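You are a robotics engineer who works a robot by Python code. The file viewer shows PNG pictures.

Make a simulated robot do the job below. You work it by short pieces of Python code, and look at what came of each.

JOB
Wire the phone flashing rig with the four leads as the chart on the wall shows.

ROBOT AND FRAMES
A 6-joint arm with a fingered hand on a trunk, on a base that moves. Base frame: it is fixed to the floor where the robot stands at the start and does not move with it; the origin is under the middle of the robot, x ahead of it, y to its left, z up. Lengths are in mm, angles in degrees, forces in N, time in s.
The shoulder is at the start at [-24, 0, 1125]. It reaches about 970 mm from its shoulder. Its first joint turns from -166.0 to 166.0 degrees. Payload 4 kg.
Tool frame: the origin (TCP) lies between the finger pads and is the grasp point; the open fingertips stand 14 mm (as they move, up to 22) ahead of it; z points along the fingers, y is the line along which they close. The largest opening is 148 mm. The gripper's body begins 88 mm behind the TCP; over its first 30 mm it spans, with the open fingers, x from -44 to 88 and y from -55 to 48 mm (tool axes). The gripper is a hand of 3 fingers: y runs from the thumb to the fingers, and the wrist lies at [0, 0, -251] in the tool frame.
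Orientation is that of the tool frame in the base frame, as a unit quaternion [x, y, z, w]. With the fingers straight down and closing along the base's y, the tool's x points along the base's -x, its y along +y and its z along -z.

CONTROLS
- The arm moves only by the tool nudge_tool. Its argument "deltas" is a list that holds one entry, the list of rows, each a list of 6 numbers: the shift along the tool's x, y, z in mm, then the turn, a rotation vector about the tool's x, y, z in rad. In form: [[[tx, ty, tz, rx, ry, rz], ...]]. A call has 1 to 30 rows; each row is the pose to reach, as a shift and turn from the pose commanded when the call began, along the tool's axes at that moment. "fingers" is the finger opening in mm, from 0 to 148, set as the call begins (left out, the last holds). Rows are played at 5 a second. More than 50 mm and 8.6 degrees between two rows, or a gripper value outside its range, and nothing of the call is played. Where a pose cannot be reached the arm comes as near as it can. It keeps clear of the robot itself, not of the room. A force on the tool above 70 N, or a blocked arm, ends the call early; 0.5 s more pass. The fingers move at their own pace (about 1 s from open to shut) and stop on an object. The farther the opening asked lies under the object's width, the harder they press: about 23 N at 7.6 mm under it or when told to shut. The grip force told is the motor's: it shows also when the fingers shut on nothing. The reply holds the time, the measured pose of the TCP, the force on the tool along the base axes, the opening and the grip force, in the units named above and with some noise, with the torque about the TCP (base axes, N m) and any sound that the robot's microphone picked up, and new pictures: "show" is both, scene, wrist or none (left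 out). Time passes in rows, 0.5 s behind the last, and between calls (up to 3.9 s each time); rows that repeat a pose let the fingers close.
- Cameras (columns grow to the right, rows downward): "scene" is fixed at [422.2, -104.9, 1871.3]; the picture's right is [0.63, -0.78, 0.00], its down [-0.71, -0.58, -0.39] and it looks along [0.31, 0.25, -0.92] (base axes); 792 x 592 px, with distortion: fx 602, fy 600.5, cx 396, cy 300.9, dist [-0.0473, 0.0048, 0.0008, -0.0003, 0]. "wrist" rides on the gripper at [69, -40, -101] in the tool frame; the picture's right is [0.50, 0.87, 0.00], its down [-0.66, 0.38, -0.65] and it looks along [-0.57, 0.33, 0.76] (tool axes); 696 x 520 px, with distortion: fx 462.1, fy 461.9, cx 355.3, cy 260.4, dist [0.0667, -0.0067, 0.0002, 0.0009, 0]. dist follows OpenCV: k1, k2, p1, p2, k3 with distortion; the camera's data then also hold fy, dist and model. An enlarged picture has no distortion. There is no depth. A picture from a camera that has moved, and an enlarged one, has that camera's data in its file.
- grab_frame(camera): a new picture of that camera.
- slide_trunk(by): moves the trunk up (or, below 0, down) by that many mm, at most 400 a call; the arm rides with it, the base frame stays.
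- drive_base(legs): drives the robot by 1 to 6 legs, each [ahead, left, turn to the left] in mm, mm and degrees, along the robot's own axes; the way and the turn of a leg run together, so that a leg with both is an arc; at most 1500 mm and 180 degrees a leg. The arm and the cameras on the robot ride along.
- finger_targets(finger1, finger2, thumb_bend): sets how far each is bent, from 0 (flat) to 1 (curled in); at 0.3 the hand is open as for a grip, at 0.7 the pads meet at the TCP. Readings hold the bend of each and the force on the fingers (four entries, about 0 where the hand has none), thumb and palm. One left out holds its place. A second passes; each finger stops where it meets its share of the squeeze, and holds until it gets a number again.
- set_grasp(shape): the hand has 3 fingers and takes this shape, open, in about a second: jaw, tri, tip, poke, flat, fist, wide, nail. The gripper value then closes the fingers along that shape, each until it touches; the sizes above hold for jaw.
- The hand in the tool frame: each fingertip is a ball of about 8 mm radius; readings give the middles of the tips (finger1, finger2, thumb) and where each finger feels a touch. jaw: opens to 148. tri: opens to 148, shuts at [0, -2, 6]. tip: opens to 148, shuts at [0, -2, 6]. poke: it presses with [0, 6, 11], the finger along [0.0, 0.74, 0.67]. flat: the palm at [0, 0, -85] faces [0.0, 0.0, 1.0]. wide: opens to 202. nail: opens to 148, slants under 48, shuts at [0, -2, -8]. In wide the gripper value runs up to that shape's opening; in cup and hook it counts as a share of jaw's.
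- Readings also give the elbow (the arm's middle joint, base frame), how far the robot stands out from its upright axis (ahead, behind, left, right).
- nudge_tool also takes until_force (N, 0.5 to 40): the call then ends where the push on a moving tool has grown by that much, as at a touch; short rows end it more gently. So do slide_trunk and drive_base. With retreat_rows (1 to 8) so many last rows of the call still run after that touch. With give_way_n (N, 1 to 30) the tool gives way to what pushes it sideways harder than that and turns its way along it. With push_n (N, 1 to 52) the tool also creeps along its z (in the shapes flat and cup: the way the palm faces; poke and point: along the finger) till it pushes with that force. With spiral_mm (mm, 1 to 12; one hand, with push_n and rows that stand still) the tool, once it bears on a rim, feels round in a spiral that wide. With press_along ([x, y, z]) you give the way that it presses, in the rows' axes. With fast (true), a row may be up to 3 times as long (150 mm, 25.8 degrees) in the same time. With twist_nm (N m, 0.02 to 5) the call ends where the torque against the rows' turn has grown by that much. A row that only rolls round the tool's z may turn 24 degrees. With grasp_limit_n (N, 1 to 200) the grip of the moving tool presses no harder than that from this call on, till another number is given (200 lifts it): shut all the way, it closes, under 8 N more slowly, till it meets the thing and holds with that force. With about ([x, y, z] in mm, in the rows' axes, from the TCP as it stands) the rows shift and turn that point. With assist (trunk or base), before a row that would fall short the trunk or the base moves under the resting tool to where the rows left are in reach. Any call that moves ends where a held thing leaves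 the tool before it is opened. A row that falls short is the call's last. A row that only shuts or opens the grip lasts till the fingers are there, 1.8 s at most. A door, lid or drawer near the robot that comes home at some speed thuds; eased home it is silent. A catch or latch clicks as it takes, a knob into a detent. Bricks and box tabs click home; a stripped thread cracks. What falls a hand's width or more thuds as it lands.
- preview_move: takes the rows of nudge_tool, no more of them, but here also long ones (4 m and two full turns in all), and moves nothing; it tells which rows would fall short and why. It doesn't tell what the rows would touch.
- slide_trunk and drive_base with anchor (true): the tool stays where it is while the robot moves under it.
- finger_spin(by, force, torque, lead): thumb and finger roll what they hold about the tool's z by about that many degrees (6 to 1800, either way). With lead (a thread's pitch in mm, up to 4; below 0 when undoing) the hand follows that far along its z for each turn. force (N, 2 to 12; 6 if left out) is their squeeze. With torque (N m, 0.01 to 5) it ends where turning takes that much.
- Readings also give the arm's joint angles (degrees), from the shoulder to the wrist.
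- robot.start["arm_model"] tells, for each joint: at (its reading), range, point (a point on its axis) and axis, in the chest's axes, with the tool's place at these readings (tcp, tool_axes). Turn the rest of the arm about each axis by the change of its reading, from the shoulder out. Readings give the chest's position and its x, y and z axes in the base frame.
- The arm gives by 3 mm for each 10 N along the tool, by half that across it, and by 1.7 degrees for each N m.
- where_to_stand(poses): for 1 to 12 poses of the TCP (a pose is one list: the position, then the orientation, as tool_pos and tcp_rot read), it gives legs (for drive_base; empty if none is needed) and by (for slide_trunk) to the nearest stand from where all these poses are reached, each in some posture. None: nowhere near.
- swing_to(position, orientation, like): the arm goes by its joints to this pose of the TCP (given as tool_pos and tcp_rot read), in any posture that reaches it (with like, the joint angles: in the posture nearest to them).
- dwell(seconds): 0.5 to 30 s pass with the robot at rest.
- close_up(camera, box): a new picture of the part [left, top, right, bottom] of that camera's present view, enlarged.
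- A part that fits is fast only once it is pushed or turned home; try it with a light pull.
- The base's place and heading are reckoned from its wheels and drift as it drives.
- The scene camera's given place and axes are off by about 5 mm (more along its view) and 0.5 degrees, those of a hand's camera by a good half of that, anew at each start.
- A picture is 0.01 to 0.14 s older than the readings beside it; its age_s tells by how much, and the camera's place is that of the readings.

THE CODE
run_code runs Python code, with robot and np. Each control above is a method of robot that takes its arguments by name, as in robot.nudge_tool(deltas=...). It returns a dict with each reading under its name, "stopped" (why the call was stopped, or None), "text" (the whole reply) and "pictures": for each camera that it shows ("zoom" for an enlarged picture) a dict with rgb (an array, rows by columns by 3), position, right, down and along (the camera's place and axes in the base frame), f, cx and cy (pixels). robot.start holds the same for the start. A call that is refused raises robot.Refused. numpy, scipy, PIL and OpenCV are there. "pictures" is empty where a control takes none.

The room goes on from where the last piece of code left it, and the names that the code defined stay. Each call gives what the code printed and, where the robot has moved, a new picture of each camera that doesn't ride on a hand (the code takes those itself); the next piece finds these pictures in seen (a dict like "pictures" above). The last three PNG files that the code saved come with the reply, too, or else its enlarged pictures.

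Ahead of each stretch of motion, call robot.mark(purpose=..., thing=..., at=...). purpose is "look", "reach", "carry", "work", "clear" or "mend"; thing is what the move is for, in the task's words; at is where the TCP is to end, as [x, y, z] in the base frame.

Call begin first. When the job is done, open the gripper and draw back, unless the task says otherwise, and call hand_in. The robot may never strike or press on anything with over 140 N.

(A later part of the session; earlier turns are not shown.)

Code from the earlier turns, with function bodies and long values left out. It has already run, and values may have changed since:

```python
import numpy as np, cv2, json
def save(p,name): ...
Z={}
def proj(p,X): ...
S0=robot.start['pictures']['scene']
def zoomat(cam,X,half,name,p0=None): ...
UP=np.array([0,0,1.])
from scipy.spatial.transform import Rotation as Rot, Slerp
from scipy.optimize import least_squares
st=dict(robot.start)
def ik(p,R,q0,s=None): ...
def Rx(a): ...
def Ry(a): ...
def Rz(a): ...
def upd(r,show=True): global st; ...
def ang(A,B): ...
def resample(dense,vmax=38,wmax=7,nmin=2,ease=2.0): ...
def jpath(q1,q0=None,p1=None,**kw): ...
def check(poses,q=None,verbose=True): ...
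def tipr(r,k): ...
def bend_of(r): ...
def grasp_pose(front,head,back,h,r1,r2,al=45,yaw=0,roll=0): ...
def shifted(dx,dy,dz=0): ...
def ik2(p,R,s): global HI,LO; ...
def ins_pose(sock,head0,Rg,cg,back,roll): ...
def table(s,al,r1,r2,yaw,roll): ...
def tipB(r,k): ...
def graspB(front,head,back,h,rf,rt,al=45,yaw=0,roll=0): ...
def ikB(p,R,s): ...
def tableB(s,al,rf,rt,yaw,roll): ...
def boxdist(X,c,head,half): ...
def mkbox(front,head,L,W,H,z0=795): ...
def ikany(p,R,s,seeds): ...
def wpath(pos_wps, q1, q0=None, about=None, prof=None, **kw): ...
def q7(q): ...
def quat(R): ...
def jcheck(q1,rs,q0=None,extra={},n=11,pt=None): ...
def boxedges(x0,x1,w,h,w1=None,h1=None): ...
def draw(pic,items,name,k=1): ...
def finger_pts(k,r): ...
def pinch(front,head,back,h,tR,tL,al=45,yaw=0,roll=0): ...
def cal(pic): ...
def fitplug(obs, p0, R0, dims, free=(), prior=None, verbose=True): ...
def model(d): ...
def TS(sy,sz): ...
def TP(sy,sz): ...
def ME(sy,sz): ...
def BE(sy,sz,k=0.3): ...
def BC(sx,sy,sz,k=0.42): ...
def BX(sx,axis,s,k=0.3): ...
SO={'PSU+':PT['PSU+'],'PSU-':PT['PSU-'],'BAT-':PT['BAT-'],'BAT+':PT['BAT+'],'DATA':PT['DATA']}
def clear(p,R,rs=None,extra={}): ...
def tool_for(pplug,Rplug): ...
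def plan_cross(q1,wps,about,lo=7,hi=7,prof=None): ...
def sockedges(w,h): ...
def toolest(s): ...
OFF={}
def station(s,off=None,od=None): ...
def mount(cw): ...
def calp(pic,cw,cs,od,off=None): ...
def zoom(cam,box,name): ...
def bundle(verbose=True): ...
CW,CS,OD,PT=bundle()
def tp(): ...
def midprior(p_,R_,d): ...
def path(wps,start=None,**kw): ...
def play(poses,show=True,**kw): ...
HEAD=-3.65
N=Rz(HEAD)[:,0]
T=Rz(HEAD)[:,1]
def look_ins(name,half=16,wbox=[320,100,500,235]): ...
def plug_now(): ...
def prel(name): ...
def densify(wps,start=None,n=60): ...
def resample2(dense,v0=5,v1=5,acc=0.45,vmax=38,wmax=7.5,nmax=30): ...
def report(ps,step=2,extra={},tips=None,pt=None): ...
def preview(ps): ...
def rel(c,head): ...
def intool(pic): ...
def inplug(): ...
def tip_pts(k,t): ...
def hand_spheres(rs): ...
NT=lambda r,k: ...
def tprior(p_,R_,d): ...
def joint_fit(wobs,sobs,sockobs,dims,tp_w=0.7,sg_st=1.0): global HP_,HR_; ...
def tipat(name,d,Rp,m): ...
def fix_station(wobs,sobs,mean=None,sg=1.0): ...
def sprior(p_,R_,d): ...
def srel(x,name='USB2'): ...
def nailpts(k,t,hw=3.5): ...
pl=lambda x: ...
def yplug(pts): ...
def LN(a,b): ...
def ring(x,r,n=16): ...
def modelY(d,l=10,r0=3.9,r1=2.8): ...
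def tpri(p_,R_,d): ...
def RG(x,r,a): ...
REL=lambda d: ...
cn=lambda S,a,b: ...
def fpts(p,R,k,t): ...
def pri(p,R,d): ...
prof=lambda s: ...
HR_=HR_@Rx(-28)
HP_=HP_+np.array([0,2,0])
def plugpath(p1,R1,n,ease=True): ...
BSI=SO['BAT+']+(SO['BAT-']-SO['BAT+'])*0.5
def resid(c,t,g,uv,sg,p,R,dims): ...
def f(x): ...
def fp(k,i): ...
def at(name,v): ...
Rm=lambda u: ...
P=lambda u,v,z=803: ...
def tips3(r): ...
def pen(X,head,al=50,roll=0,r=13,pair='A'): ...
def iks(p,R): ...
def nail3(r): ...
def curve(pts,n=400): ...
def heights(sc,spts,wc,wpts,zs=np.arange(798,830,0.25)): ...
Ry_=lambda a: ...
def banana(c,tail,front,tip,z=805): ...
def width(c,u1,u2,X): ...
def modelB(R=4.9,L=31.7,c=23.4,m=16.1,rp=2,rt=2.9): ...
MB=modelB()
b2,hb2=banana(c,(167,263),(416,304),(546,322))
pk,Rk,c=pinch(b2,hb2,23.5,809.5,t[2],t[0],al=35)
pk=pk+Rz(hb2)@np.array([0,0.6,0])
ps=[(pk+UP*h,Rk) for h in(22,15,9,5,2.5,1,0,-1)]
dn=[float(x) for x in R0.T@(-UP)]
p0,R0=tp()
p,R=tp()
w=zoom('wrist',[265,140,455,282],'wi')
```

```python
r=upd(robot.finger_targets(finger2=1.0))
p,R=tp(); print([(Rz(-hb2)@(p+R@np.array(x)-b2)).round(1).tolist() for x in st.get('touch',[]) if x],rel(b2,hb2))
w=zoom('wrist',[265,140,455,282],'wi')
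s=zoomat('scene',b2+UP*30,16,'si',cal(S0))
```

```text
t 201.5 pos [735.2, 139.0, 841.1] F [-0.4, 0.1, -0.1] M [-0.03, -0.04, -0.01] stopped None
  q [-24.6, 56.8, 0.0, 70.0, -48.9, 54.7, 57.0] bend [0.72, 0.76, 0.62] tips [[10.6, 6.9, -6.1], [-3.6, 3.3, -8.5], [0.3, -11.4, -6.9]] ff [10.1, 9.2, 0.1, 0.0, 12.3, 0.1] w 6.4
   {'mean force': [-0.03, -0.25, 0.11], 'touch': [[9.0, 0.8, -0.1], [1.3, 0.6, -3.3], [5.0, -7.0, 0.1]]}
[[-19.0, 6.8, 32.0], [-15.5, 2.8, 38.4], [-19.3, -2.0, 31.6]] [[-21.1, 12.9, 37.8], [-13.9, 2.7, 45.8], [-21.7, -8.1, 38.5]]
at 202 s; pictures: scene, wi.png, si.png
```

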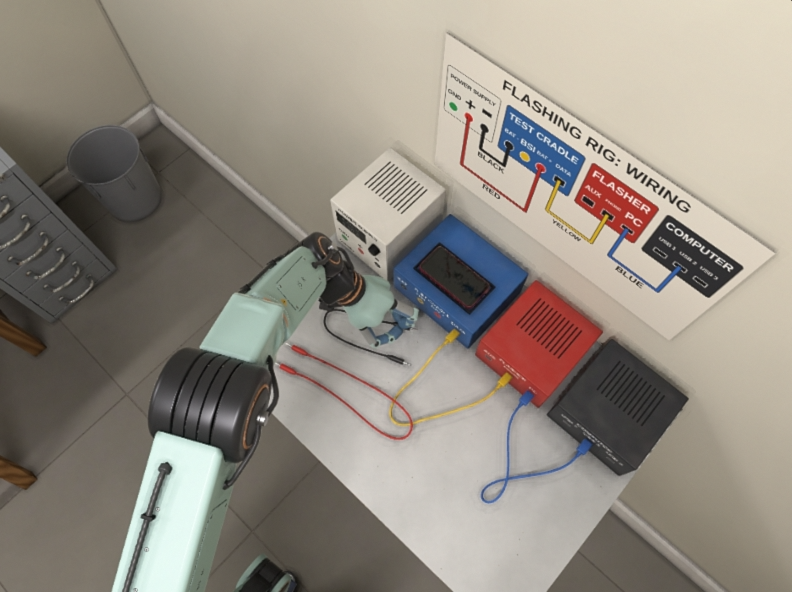

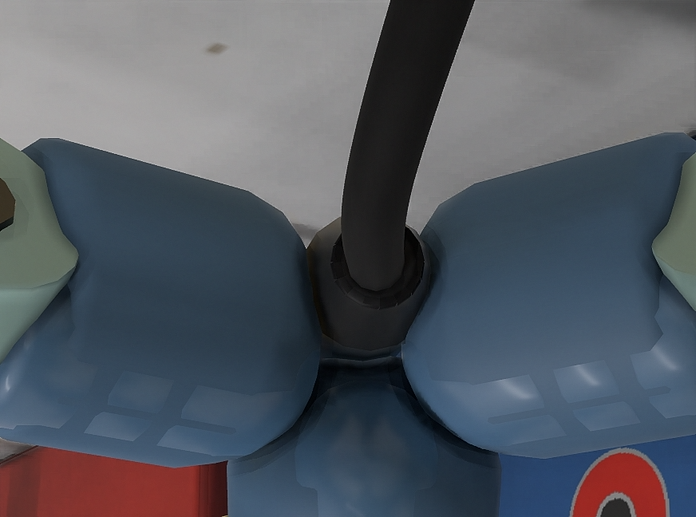

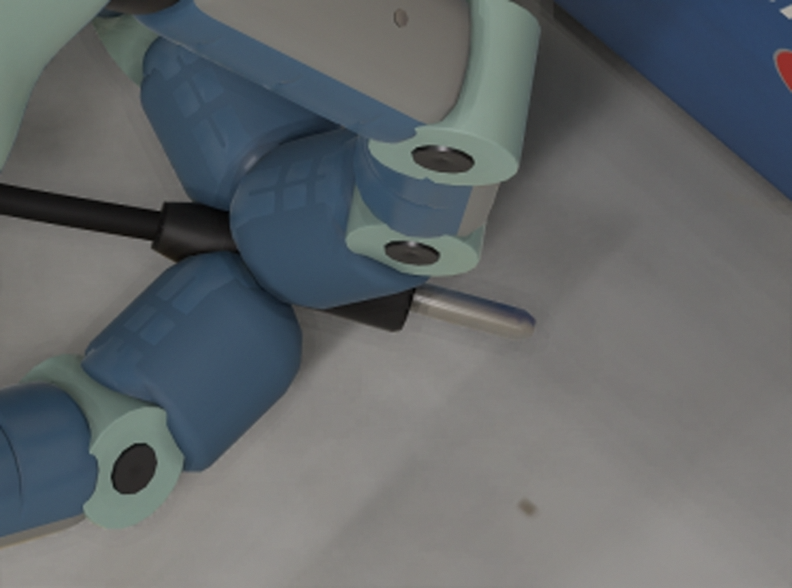

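```python
DBN=dict(L=31.6,c=23.4,m=16.2,R=4.85)
def axis_frame(a,upv):
    a=a/np.linalg.norm(a); y=np.cross(upv,a); y/=np.linalg.norm(y); return np.c_[a,y,np.cross(a,y)]
UPT=np.array([-0.866,0.5,0])*0.7-np.array([0,0,0.7])
def fitB(wobs,sobs,socks=(),touch=True,sg_st=1.0,st_mean=None,prior=(3,10),verbose=True):
    # wobs: (pic,x_along,(u,v),sig) ; sobs the same with scene pics (any station) ; socks: (pic,X,(u,v)) for wrist pics
    global HP_,HR_
    keys=sorted({o[0]['st']['time'] for o in list(sobs)+list(socks)}); sts={o[0]['st']['time']:o[0]['st'] for o in list(sobs)+list(socks)}
    hp0,hr0=HP_.copy(),HR_.copy(); m0=np.zeros(3) if st_mean is None else np.array(st_mean,float)
    def un(x): return hp0+x[:3],hr0@Rot.from_rotvec(np.radians([0,x[3],x[4]])).as_matrix(),{k:np.r_[x[5+3*i:8+3*i],0,0,0] for i,k in enumerate(keys)}
    def f(x):
        hp,hr,off=un(x); res=list(x[:3]/prior[0])+list(x[3:5]/prior[1])
        for k in keys: res+=list((off[k][:3]-m0)/sg_st)
        for pic,xa,uv,sg in wobs:
            c=intool(pic); X=hp+hr[:,0]*xa; res+=list((proj(c,X)-uv)*((X-c['position'])@c['along'])/c['f']/sg)
        for pic,xa,uv,sg in sobs:
            p,R=station(pic['st'],off); c=cal(pic); X=p+R@(hp+hr[:,0]*xa); res+=list((proj(c,X)-uv)*((X-c['position'])@c['along'])/c['f']/sg)
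        for pic,X,uv in socks:
            c=calp(pic,CW,CS,OD,off); res+=list((proj(c,X)-uv)*((X-c['position'])@c['along'])/c['f']/0.15)
        if touch:
            for t in st.get('touch',[]):
                if t: res.append((np.linalg.norm(np.cross(np.array(t)-hp,hr[:,0]))-4.4)/0.8)
        return np.array(res)
    s=least_squares(f,np.r_[np.zeros(5),np.tile(m0,len(keys))]); HP_,HR_,off=un(s.x); OFF.update(off)
    if verbose: print('x',s.x.round(1),'sd',np.sqrt(np.diag(np.linalg.inv(s.jac.T@s.jac))).round(1),'\nres',s.fun[5+3*len(keys):].round(1),'\nalpha_rel',np.degrees(np.arcsin(HR_[2,0])).round(1))
    HR_=axis_frame(HR_[:,0],UPT)
p,R=tp(); a=R.T@(Rz(hb2-2)@Ry(12))[:,0]; HR_=axis_frame(a,UPT); HP_=np.array([5.3,-2,-1])+a*17
Z['wB1']=Z['wi']; Z['sB1']=Z['si']
wB=[(Z['wB1'],-31.6,(377.5,263),.1),(Z['wB1'],-23.4,(372,283),.3)]
sB=[(Z['sB1'],-31.6,(158,227),.3),(Z['sB1'],0,(407,295),.3),(Z['sB1'],16.2,(535,325),.25)]
fitB(wB,sB,st_mean=(-0.7,-1,-0.5)); inplug(); pp,Rp=plug_now(); print(pp,Rot.from_matrix(Rp).as_euler('ZYX',degrees=True))
draw(intool(Z['wB1']),[(MB,HP_,HR_)],'o.png'); draw(cal(Z['sB1']),[(MB,pp,Rp)],'o2.png')
for k,i in(('f1',0),('f2',1),('th',2)): print(k,[(HR_.T@(x-HP_)).round(1).tolist() for x in tip_pts(k,st['fingertips'][i])[1:]])
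```

```text
x [-0.7  1.   0.2 -0.9 -0.1 -1.3 -1.4 -0.8] sd [0.8 0.4 0.9 1.4 0.7 0.5 0.9 0.9] 
res [-0.1  0.  -0.6 -0.4 -0.3 -0.   0.2 -0.9  0.1  0.6 -0.1  0.3  1.7] 
alpha_rel 46.0
tips [[-22.0, 9.6, 3.1], [-16.1, -0.4, 12.3], [-22.0, -11.4, 3.5]] touch [[-18.6, 3.7, -2.3], [-16.2, -0.3, 4.7], [-18.5, -5.1, -2.7]] tool z [0.72, 0.03, -0.69]
[740.3 127.  834.6] [-62.6  11.1  -0.8]
f1 [[-63.4, 43.0, 13.4], [-36.3, 27.4, 1.4], [-22.0, 9.6, 3.1]]
f2 [[-7.5, -0.4, 66.9], [-4.7, -0.0, 32.7], [-16.1, -0.4, 12.3]]
th [[-60.1, -48.7, 13.0], [-34.5, -30.4, 1.3], [-22.0, -11.4, 3.5]]
at 202 s; pictures: o.png, o2.png
```

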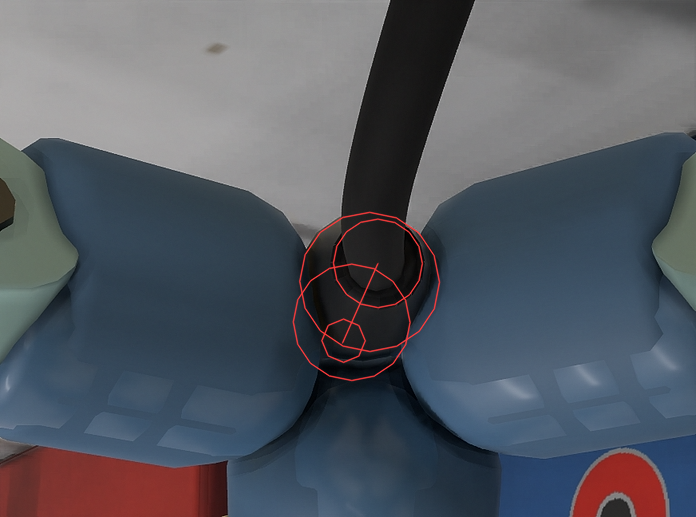

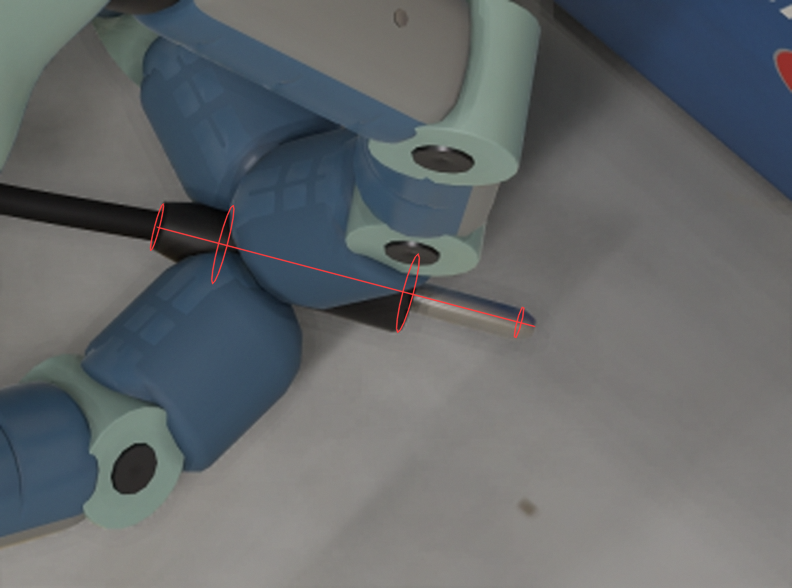

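```python
mB=16.2
RB=lambda roll: Rz(HEAD)@Rx(roll)
pa,Ra=tipat('PSU-',-9,RB(-30),mB); qa,e=ik(pa,Ra,np.array([-33,60,80,-100,45,50.])); print(qa.round(0),e,clear(pa,Ra))
pf,Rf=tipat('PSU-',9,RB(-30),mB); print('depth 9',clear(pf,Rf))
def pivot(p,R,X,axis,deg):
    Q=Rot.from_rotvec(np.radians(deg)*np.array(axis)).as_matrix(); return X+Q@(p-X),Q@R
pf,Rf=tipat('PSU-',16.2,RB(-30),mB)
for dg in(8,11,14):
    p_,R_=pivot(pf,Rf,SO['PSU-']-N*18,RB(-30)[:,1],-dg); print(dg,np.degrees(np.arcsin(R_[:,2]@N)).round(0),clear(p_,R_))
pp,Rp=plug_now(); sl=Slerp([0,1],Rot.from_matrix([Rp,RB(-30)])); tg=SO['PSU-']-N*(mB+9)
wps=[tool_for(np.array([738,150,848.]),Rm(0.15)),tool_for(np.array([742,205,854.]),Rm(0.6)),tool_for(tg-N*16-T*6+UP*4,Rm(0.95)),(pa,Ra)]
ps=resample2(densify(wps),v0=5,v1=4,acc=0.4,vmax=30,wmax=7)
report(ps,2,pt=HP_); preview(ps)
```

```text
[-35.  60.  75. -85.  48.  29.] 1.7581739288898627e-05 {'table': [(19.1, 'f1mid1.0'), (20.2, 'f1dist0.0'), (20.2, 'f1prox1.0'), (34.8, 'cam')], 'psu': (18.3, 'f2mid1.0'), 'knob': (11.6, 'f2mid0.4')}
depth 9 {'table': [(19.1, 'f1mid1.0'), (20.2, 'f1dist0.0'), (20.2, 'f1prox1.0'), (34.8, 'cam')], 'psu': (0.3, 'f2mid1.0'), 'knob': (4.4, 'f2mid0.4')}
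8 54.0 {'table': [(14.6, 'f1prox1.0'), (15.6, 'f1mid0.0'), (17.9, 'f1dist0.0'), (18.4, 'cam')], 'psu': (-2.2, 'f2mid1.0'), 'knob': (4.5, 'f2mid0.4')}
11 57.0 {'table': [(12.2, 'cam'), (12.5, 'f1prox1.0'), (13.5, 'f1mid0.0'), (17.1, 'f1dist0.0')], 'psu': (-0.4, 'f2mid1.0'), 'knob': (4.6, 'f2mid0.4')}
14 60.0 {'table': [(6.1, 'cam'), (10.3, 'f1prox1.0'), (11.3, 'f1mid0.0'), (16.3, 'f1dist0.0')], 'psu': (1.4, 'f2mid1.0'), 'knob': (5.1, 'f2mid0.4')}
0 [740. 130. 837.] [-25.  57.  71. -50.  55.  57.] 0 (34.5, 'f1mid1.0') {}
2 [738. 141. 845.] [-26.  56.  72. -52.  55.  55.] 0 (40.3, 'f1mid1.0') {}
4 [739. 162. 850.] [-29.  56.  73. -57.  55.  52.] 0 (42.0, 'f1mid1.0') {}
6 [741. 185. 853.] [-31.  56.  76. -65.  54.  47.] 0 (40.2, 'f1mid1.0') {}
8 [742. 209. 854.] [-34.  56.  78. -72.  53.  43.] 0 (37.1, 'f1mid1.0') {}
10 [749. 234. 850.] [-35.  57.  79. -79.  51.  38.] 0 (30.3, 'f1mid1.0') {}
12 [758. 249. 846.] [-35.  58.  78. -84.  50.  34.] 0 (24.2, 'f1mid1.0') {'knob': (22.0, 'f2mid0.4')}
14 [770. 254. 843.] [-35.  59.  76. -85.  48.  30.] 0 (20.1, 'f1mid1.0') {'psu': (22.7, 'f2mid1.0'), 'knob': (14.1, 'f2mid0.4')}
15 [775. 255. 842.] [-35.  60.  75. -85.  48.  29.] 0 (19.1, 'f1mid1.0') {'psu': (18.3, 'f2mid1.0'), 'knob': (11.6, 'f2mid0.4')}
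16 every row is in reach
at 202 s; pictures: scene
```

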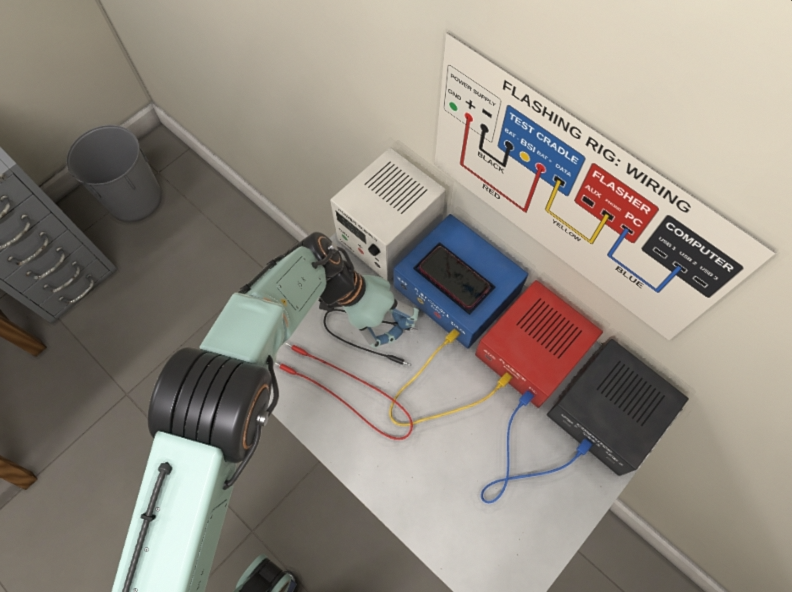

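```python
robot.mark(purpose='carry',thing='black lead to power supply minus',at=[float(x) for x in pa])
r=play(ps)
w=zoom('wrist',[265,140,455,282],'wB2')
wf=robot.grab_frame(camera='wrist')['pictures']['wrist']; save(wf,'w.png'); wf['cam']='wrist'; wf['st']=st; Z['wf']=wf
s=zoomat('scene',SO['PSU-']-N*22,18,'sB2',cal(S0)); prel('PSU-')
```

```text
t 205.3 pos [763.2, 257.8, 846.5] F [0.1, -0.4, -0.1] M [0.02, -0.01, 0.02] stopped None
  q [-34.5, 59.7, 0.0, 75.0, -85.0, 48.2, 29.4] bend [0.72, 0.76, 0.62] tips [[10.6, 6.9, -6.1], [-2.7, 3.4, -9.1], [-0.4, -10.5, -7.0]] ff [10.7, 7.8, 0.0, 0.1, 12.1, 0.1] w 6.4
   {'touch': [[8.6, 0.9, -0.8], [1.1, 0.8, -1.5], [4.1, -6.1, 0.1]], "joints allow a turn about the tool's z of": [140.0, -200.0]}
plug rel. socket (fwd,left,up) [-24.3   1.3   1.4] [ -3.7  -0.2 -29.8]
at 205 s; pictures: scene, wB2.png, w.png, sB2.png
```

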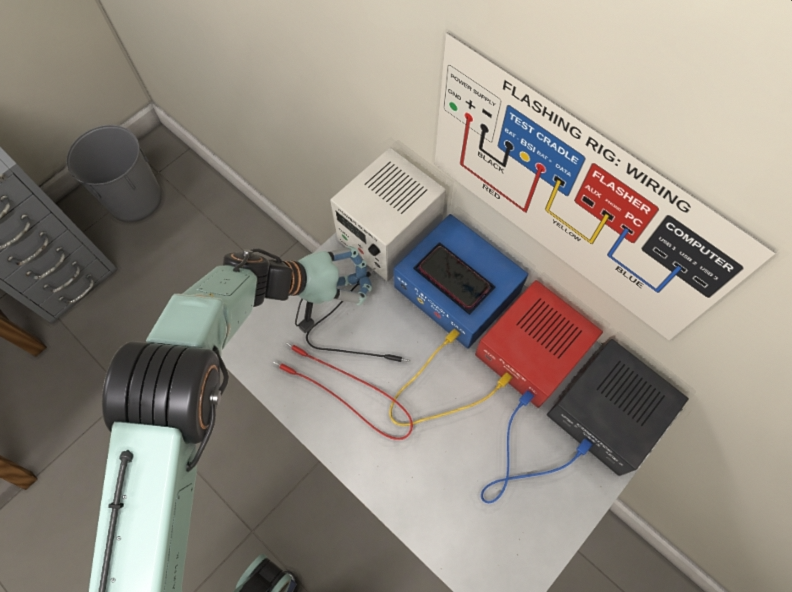

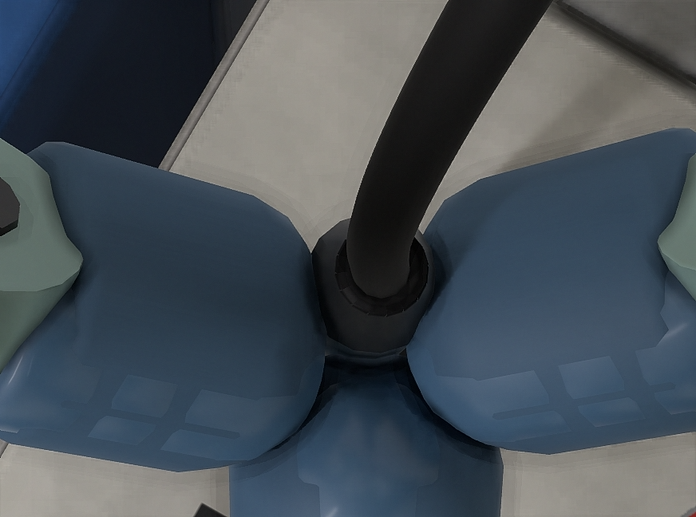

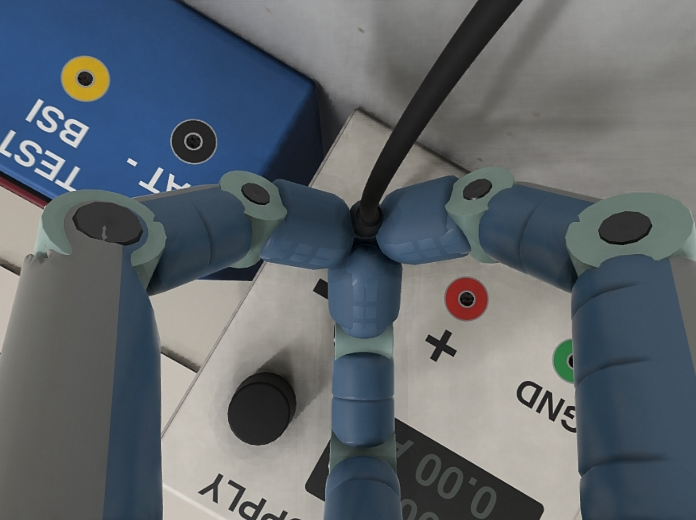

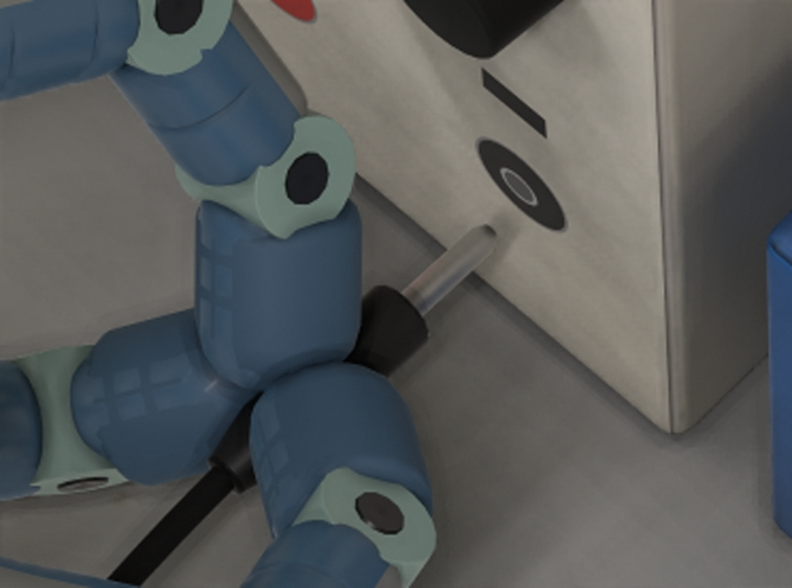

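```python
WA=zoom('wrist',[50,40,240,182],'wa'); WB=zoom('wrist',[425,255,615,397],'wb')
print('scene socket',proj(cal(Z['sB2']),SO['PSU-']))
GND=SO['PSU+']+(SO['PSU+']-SO['PSU-'])
print(proj(cal(WA),BSI),proj(cal(WA),SO['BAT-']),proj(cal(WB),SO['PSU+']),proj(cal(WB),GND))
```

```text
scene socket [522.1 184.2]
[120.3 123.4] [498.1 340.5] [147.4 137.1] [534.9 359.8]
at 205 s; pictures: wa.png, wb.png
```

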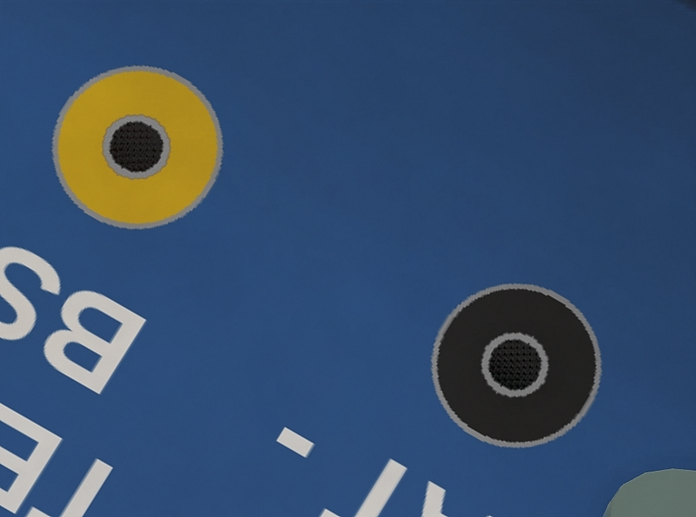

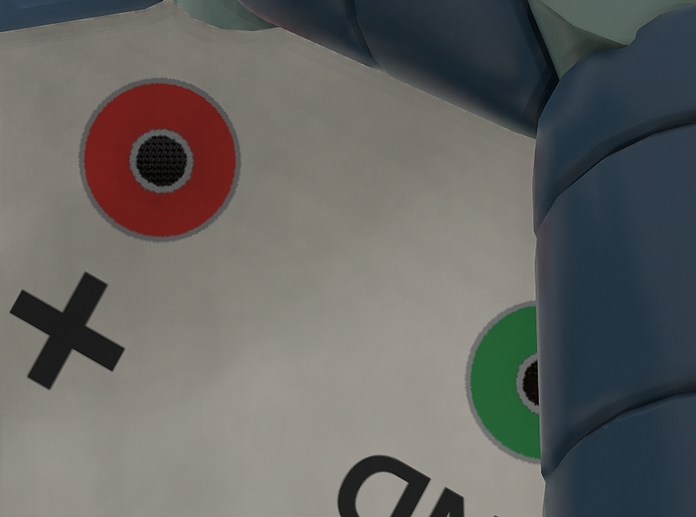

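```python
wB=[(Z['wB2'],-31.6,(382,270),.1),(Z['wB2'],-23.4,(377,286),.3)]
sB=[(Z['sB1'],-31.6,(158,227),.5),(Z['sB1'],0,(407,295),.5),(Z['sB1'],16.2,(535,325),.5),
    (Z['sB2'],-31.6,(230,475),.3),(Z['sB2'],0,(401,313),.3),(Z['sB2'],16.2,(493,227),.2)]
so=[(WA,BSI,(137,147)),(WA,SO['BAT-'],(515,365)),(WB,SO['PSU+'],(161,160)),(WB,SO['PSU+'],(161,160)),(WB,GND,(549,382))]
fitB(wB,sB,so,st_mean=(-1,-1.3,-0.7)); prel('PSU-'); inplug(); pp,Rp=plug_now()
print('tip rel',Rz(-HEAD)@(pp+Rp[:,0]*mB-SO['PSU-']))
draw(cal(Z['sB2']),[(MB,pp,Rp),(ring(0,2.2)+ring(0,7),SO['PSU-'],Rz(HEAD))],'o2.png')
```

```text
x [-0.4  0.9  1.7  1.5  0.4 -2.2 -0.2 -0.8 -0.5 -2.4 -1.2] sd [0.3 0.3 0.4 0.6 0.7 0.4 0.4 0.9 0.1 0.1 0.1] 
res [-0.4 -0.2 -0.7 -0.4  0.4 -0.1  0.4 -0.5  0.1  0.4 -1.6  0.   0.9 -0.9
 -0.3  0.4  0.   0.5 -0.5 -0.3  0.5 -0.1  0.5 -0.1 -0.3  0.1 -1.3 -0.6
  1.3] 
alpha_rel 47.5
plug rel. socket (fwd,left,up) [-22.8  -0.9  -0.7] [ -4.1   1.2 -29.8]
tips [[-23.8, 9.2, 3.1], [-19.2, -0.3, 12.4], [-23.3, -11.4, 4.4]] touch [[-20.6, 3.1, -1.4], [-16.6, -0.6, 3.8], [-19.4, -5.2, -1.7]] tool z [0.74, 0.02, -0.68]
tip rel [-6.6 -1.1 -1. ]
at 205 s; pictures: o2.png
```

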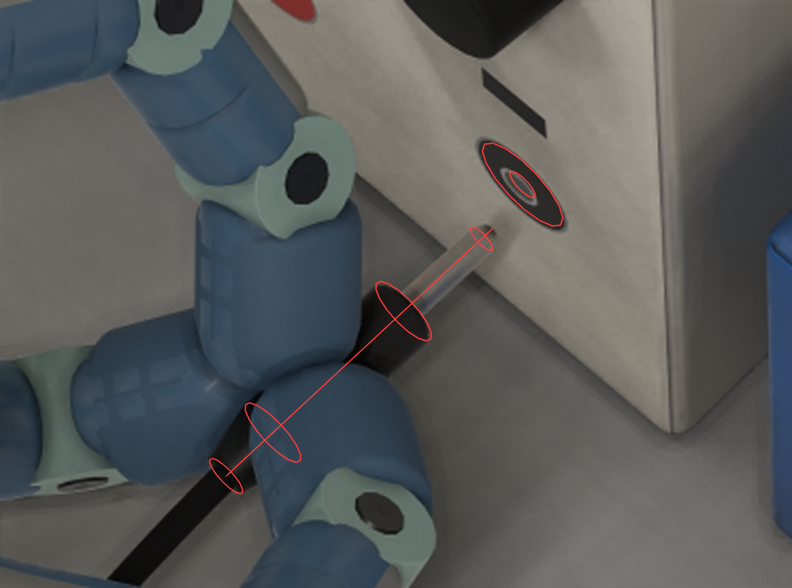

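```python
off=OFF[st['time']].copy()
ps=[tipat('PSU-',d,RB(-30),mB) for d in(-4,-2,-0.5,1,3,5,7,9,11,12.5)]
print(clear(*ps[-1]))
robot.mark(purpose='work',thing='black plug into power supply minus',at=[float(x) for x in ps[-1][0]])
r=play(ps,until_force=5); OFF[st['time']]=off
prel('PSU-')
s=zoomat('scene',SO['PSU-']-N*16,18,'si',cal(S0)); w=zoom('wrist',[265,140,455,282],'wi')
```

```text
{'table': [(19.0, 'f1mid1.0'), (19.4, 'f1prox1.0'), (20.1, 'f1dist0.0'), (31.7, 'cam')], 'psu': (-0.2, 'f2mid1.0'), 'knob': (4.2, 'f2mid0.4')}
t 207.5 pos [779.2, 255.9, 847.3] F [-4.4, 0.4, 1.5] M [0.01, 0.0, 0.0] stopped None
  q [-33.8, 61.5, 0.0, 71.3, -85.2, 48.2, 27.7] bend [0.72, 0.76, 0.62] tips [[10.6, 6.9, -6.1], [-2.7, 3.4, -9.1], [0.4, -11.2, -8.5]] ff [10.7, 8.9, 0.1, 0.0, 13.1, 0.0] w 6.4
   {'touch': [[9.7, 0.8, -0.8], [1.9, 0.6, -3.6], [4.4, -5.9, -0.4]], "joints allow a turn about the tool's z of": [140.0, -200.0]}
plug rel. socket (fwd,left,up) [-5.9 -1.3  0.4] [ -3.8   0.2 -30.2]
at 208 s; pictures: scene, si.png, wi.png
```

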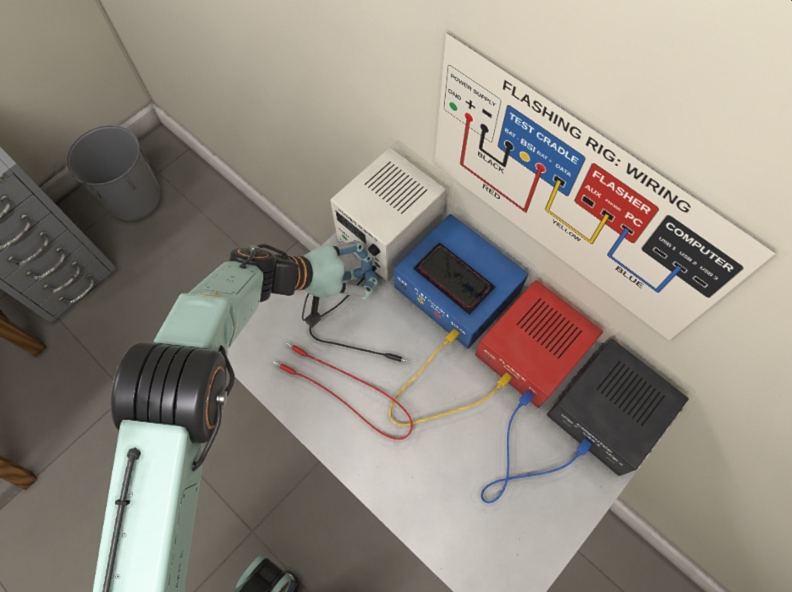

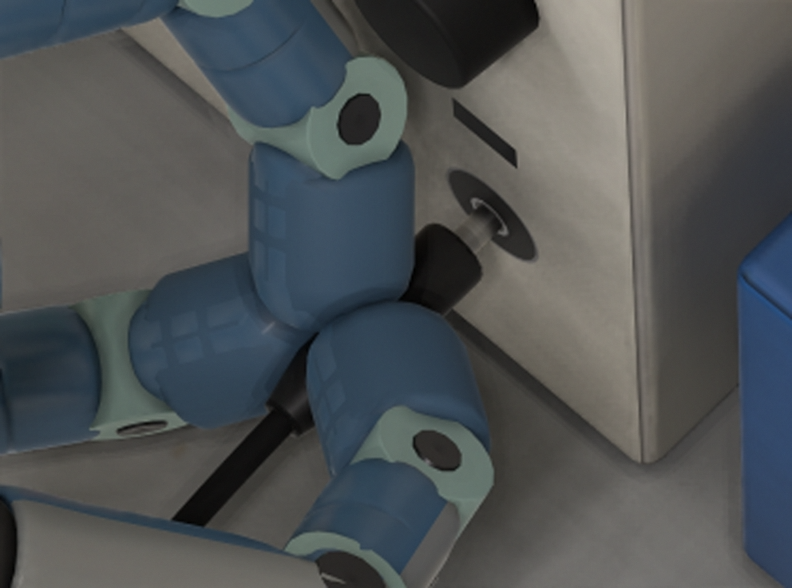

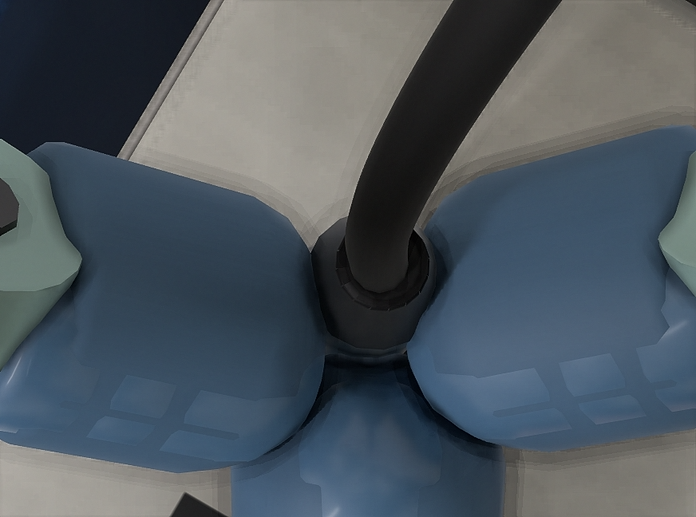

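```python
p0,R0=tp()
robot.mark(purpose='work',thing='black plug in power supply minus: shift the nails to its tail and press home',at=[float(x) for x in p0-N*3])
r=play([(p0-N*k,R0) for k in(1.5,2,2,4,7,9.5,11)],grasp_limit_n=2); OFF[st['time']]=off
p,R=tp(); print('tcp moved',(p-p0)@N,'touch',[(Rz(-HEAD)@(p+R@np.array(x)-SO['PSU-'])).round(1).tolist() for x in st.get('touch',[]) if x])
s=zoomat('scene',SO['PSU-']-N*16,18,'si',cal(S0)); w=zoom('wrist',[265,140,455,282],'wi')
```

```text
t 209.4 pos [770.5, 256.9, 845.7] F [1.5, 0.4, -0.9] M [-0.05, 0.03, 0.0] stopped None
  q [-34.3, 60.5, 0.0, 73.7, -86.4, 48.4, 29.8] bend [0.72, 0.76, 0.62] tips [[10.6, 6.9, -6.1], [-2.7, 3.4, -9.1], [-0.1, -11.2, -7.1]] ff [3.6, 2.8, 0.0, 0.0, 3.4, 0.1] w 7.0
   {'touch': [[9.6, 1.5, -1.0], [1.0, -0.2, -2.0], [4.1, -6.6, -1.1]], "joints allow a turn about the tool's z of": [140.0, -200.0]}
tcp moved -8.493869027109367 touch [[-35.7, 1.8, -3.9], [-31.8, -0.3, 3.8], [-35.0, -6.3, 1.5]]
at 209 s; pictures: scene, si.png, wi.png
```

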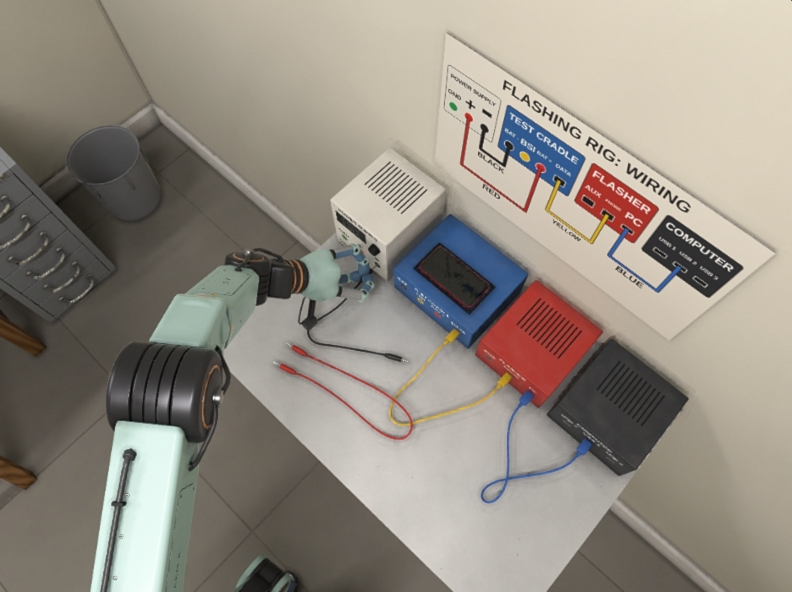

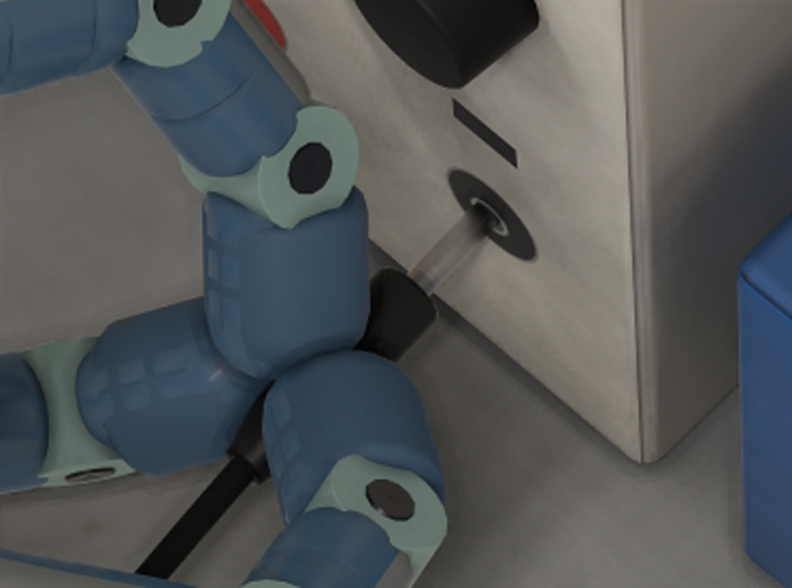

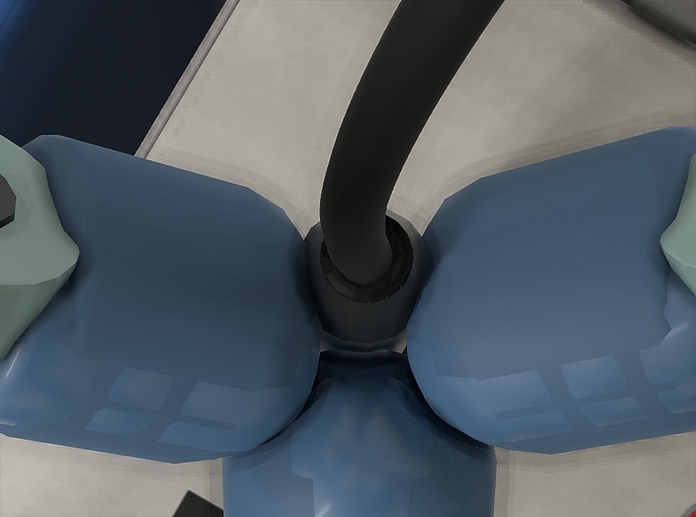

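```python
Z['wB3']=Z['wi']; Z['sB3']=Z['si']
WA=zoom('wrist',[50,40,240,182],'wa'); WB=zoom('wrist',[425,255,615,397],'wb')
print(proj(cal(WA),BSI),proj(cal(WA),SO['BAT-']),proj(cal(WB),SO['PSU+']),proj(cal(WB),GND))
```

```text
[85.1 95.2] [483.6 327.6] [178.3 159.3] [579.9 393.6]
at 209 s; pictures: wa.png, wb.png
```

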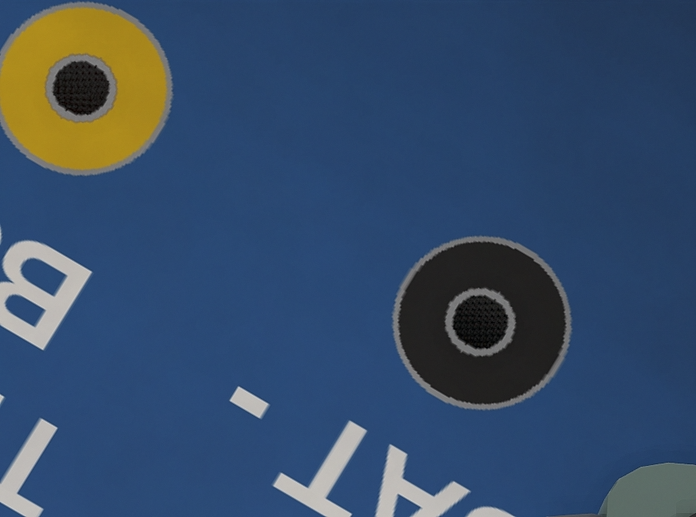

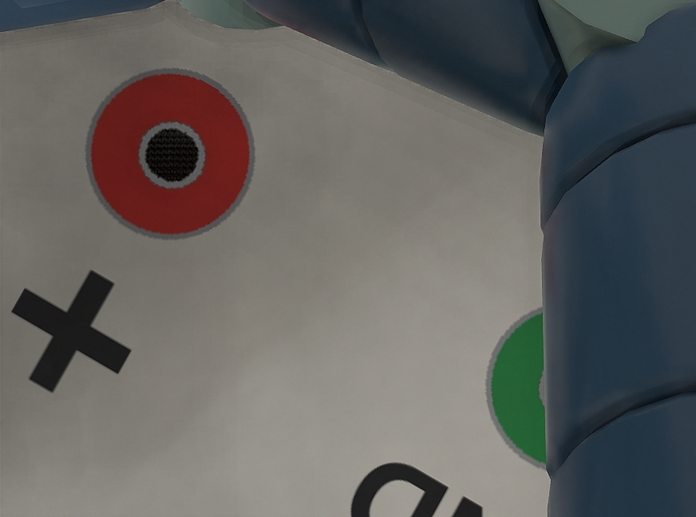

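```python
wB=[(Z['wB3'],-31.6,(367,256),.1),(Z['wB3'],-23.4,(367,277),.3)]
sB=[(Z['sB3'],-31.6,(247,463),.3),(Z['sB3'],0,(409,296),.3)]
so=[(WA,BSI,(81,88)),(WA,SO['BAT-'],(480,322)),(WB,SO['PSU+'],(172,155)),(WB,SO['PSU+'],(172,155))]
fitB(wB,sB,so,st_mean=off[:3],prior=(1,3)); prel('PSU-'); inplug(); pp,Rp=plug_now()
print('tip rel',Rz(-HEAD)@(pp+Rp[:,0]*mB-SO['PSU-']))
draw(cal(Z['sB3']),[(MB,pp,Rp),(ring(0,2.2)+ring(0,7),SO['PSU-'],Rz(HEAD))],'o2.png')
GC=HP_+HR_[:,0]*(-19.5); p0,R0=tp(); print('grip centre',Rz(-HEAD)@(p0+R0@GC-SO['PSU-']),'alpha',np.degrees(np.arcsin(R0[:,2]@N)))
def grip_at(name,x,al,roll,gc,dy=0,dz=0):
    # tool pose with the grip centre gc on the socket's axis, x before the panel (negative), hand at al from the vertical, rolled
    t=nail3(11); R=Rz(HEAD)@Rx(roll)@pinch([0,0,0],0,0,0,t[2],t[0],al=al)[1]
    return SO[name]+N*x+T*dy+UP*dz-R@gc,R
print(ang(grip_at('PSU-',-30,47.5,-30,GC)[1],R0))
for al in(58,60,62): print(al,clear(*grip_at('PSU-',-19.5,al,-30,GC)))
```

```text
x [ 0.3  0.3  0.6 -0.8  2.5 -0.5 -1.7 -1. ] sd [0.4 0.4 0.4 0.8 0.9 0.2 0.1 0.1] 
res [ 0.   0.4 -0.4 -0.8 -0.8  1.3  0.9 -1.  -0.4  1.2 -0.8  0.2  0.6 -0.7
  0.6 -0.7  0.3  0.4  1. ] 
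alpha_rel 46.7
plug rel. socket (fwd,left,up) [-14.7   0.3  -1.1] [ -1.1   0.6 -30.2]
tips [[-23.7, 9.8, 3.9], [-19.3, 0.1, 13.1], [-24.6, -11.2, 4.8]] touch [[-21.3, 4.6, -0.9], [-17.6, -1.2, 4.6], [-21.0, -5.2, -0.3]] tool z [0.73, -0.01, -0.69]
tip rel [ 1.5  1.1 -1.3]
grip centre [-34.2  -0.5  -0.9] alpha 47.414840153824656
1.8031032568411667
58 {'table': [(8.4, 'cam'), (11.9, 'f1prox1.0'), (12.9, 'f1mid0.0'), (17.4, 'f1dist0.0')], 'psu': (2.8, 'f2mid1.0'), 'knob': (5.1, 'f2mid0.6')}
60 {'table': [(4.3, 'cam'), (10.5, 'f1prox1.0'), (11.5, 'f1mid0.0'), (16.8, 'f1dist0.0')], 'psu': (4.0, 'f2mid1.0'), 'knob': (5.5, 'f2mid0.6')}
62 {'table': [(0.2, 'cam'), (9.1, 'f1prox1.0'), (10.1, 'f1mid0.0'), (16.3, 'f1dist0.0')], 'psu': (5.3, 'f2mid1.0'), 'knob': (6.1, 'f2mid0.6')}
at 209 s; pictures: o2.png
```

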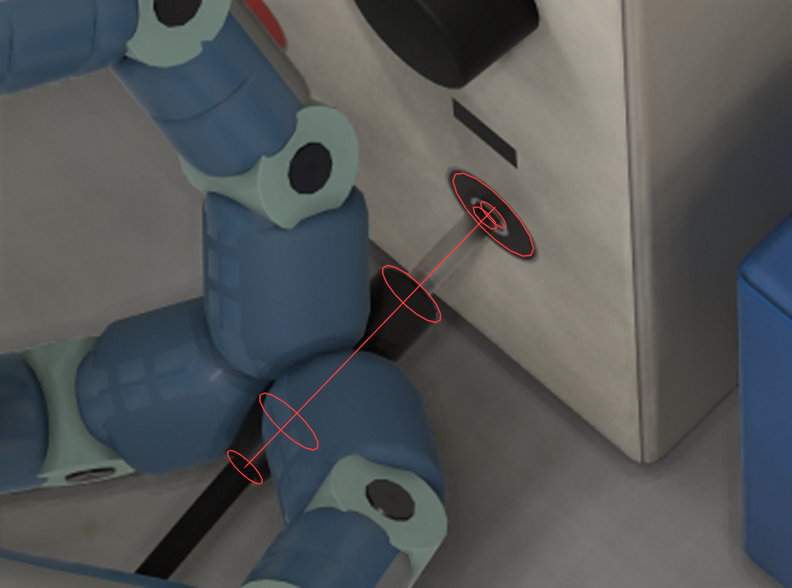

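```python
off=OFF[st['time']].copy()
ps=[grip_at('PSU-',x,al,-30,GC) for x,al in((-33,47.5),(-31,47.5),(-29,48.5),(-27.5,51),(-26.8,54),(-26.5,57),(-26.5,59))]
robot.mark(purpose='work',thing='black plug into power supply minus',at=[float(x) for x in ps[-1][0]])
r=play(ps); OFF[st['time']]=off
p,R=tp(); print('grip centre',Rz(-HEAD)@(p+R@GC-SO['PSU-']),'touch',[(Rz(-HEAD)@(p+R@np.array(x)-SO['PSU-'])).round(1).tolist() for x in st.get('touch',[]) if x])
s=zoomat('scene',SO['PSU-']-N*16,18,'si',cal(S0)); w=zoom('wrist',[265,140,455,282],'wi')
```

```text
t 211.3 pos [778.0, 257.3, 847.6] F [-0.3, 0.8, 0.2] M [-0.01, -0.01, 0.02] stopped None
  q [-34.3, 61.7, 0.0, 79.5, -107.0, 52.4, 49.4] bend [0.71, 0.76, 0.62] tips [[12.3, 6.9, -5.6], [-2.7, 3.4, -9.1], [-0.1, -11.2, -7.1]] ff [3.4, 0.0, 0.1, 0.0, 2.9, 0.1] w 7.7
   {'touch': [[9.8, 1.2, -1.1], None, [3.4, -7.0, -2.2]], "joints allow a turn about the tool's z of": [120.0, -220.0]}
grip centre [-25.9  -0.4   0.6] touch [[-27.8, 2.7, -2.9], [-28.0, -5.3, 3.8]]
at 211 s; pictures: scene, si.png, wi.png
```

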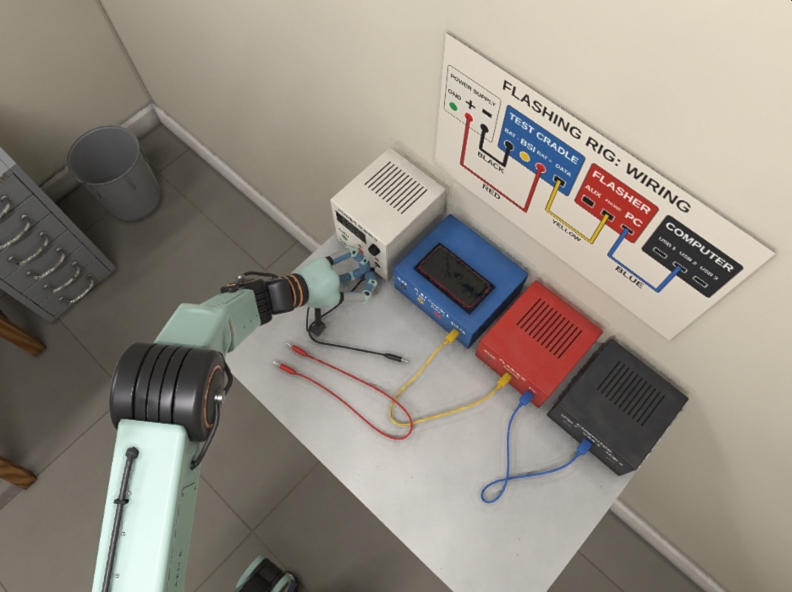

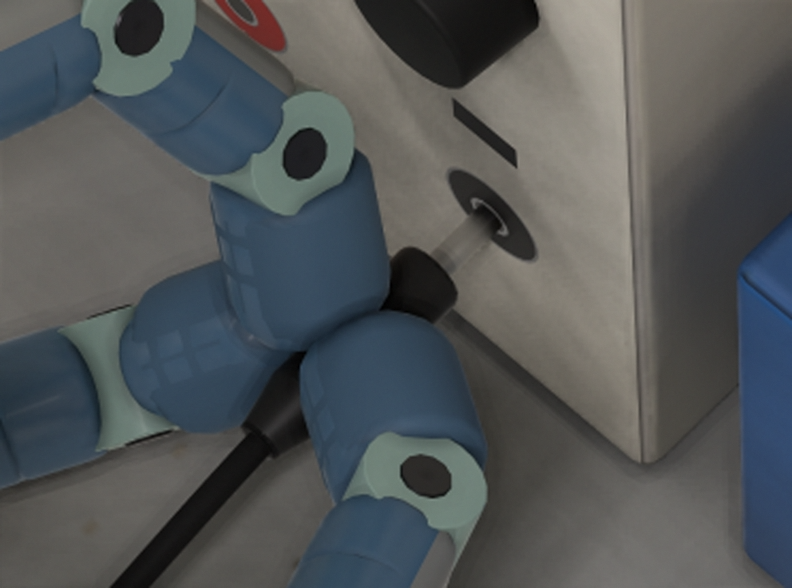

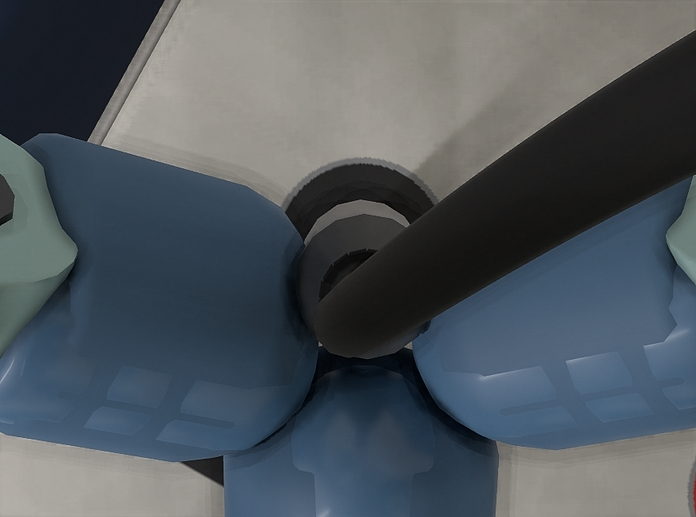

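```python
p0,R0=tp()
r=play([(p0,R0),(p0,R0)],fingers=0,grasp_limit_n=22); OFF[st['time']]=off
p0,R0=tp()
print(clear(p0,R0))
if min(st['finger forces'][0],st['finger forces'][4])>5:
    r=play([(p0+N*k,R0) for k in np.arange(1.5,15,1.5)],until_force=10); OFF[st['time']]=off
p,R=tp(); print('grip centre',Rz(-HEAD)@(p+R@GC-SO['PSU-']),'touch',[(Rz(-HEAD)@(p+R@np.array(x)-SO['PSU-'])).round(1).tolist() for x in st.get('touch',[]) if x],clear(p,R))
s=zoomat('scene',SO['PSU-']-N*16,18,'si',cal(S0)); w=zoom('wrist',[265,140,455,282],'wi')
```

```text
t 212.1 pos [777.6, 258.1, 846.8] F [-0.8, -0.5, -0.9] M [-0.02, 0.01, 0.0] stopped None
  q [-34.3, 61.9, 0.0, 79.3, -106.7, 52.5, 49.2] bend [0.71, 0.77, 0.62] tips [[10.7, 7.5, -5.8], [-0.8, 2.1, -9.9], [0.1, -11.0, -6.8]] ff [13.8, 12.9, 0.0, 0.0, 14.8, 0.0] w 0.8
   {'mean force': [-0.61, -0.27, -0.55], 'touch': [[10.1, 2.1, 0.5], [2.4, -1.2, -4.6], [4.0, -6.9, -1.3]], "joints allow a turn about the tool's z of": [120.0, -220.0]}
{'table': [(5.7, 'cam'), (10.6, 'f1prox1.0'), (11.6, 'f1mid0.0'), (16.4, 'f1dist0.0')], 'psu': (11.4, 'f2mid1.0'), 'knob': (9.2, 'f2mid0.6')}
t 214.3 pos [789.9, 257.2, 848.5] F [-2.1, 1.4, 3.5] M [0.04, 0.03, -0.02] stopped None
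  q [-33.6, 62.8, 0.0, 76.5, -106.0, 51.6, 47.2] bend [0.73, 0.79, 0.62] tips [[9.2, 7.8, -7.4], [2.7, 0.1, -13.1], [-1.0, -9.4, -8.4]] ff [0.0, 0.1, 0.1, 0.0, 0.1, 0.0] w 0.7
   {"joints allow a turn about the tool's z of": [120.0, -220.0]}
grip centre [-13.8   0.2   1.5] touch [] {'table': [(7.6, 'cam'), (12.7, 'f1prox1.0'), (13.7, 'f1mid0.0'), (19.6, 'f1dist0.0')], 'psu': (0.2, 'f2mid1.0'), 'cradle': (24.5, 'thmid1.0'), 'knob': (3.8, 'f2mid0.4')}
at 214 s; pictures: scene, si.png, wi.png
```

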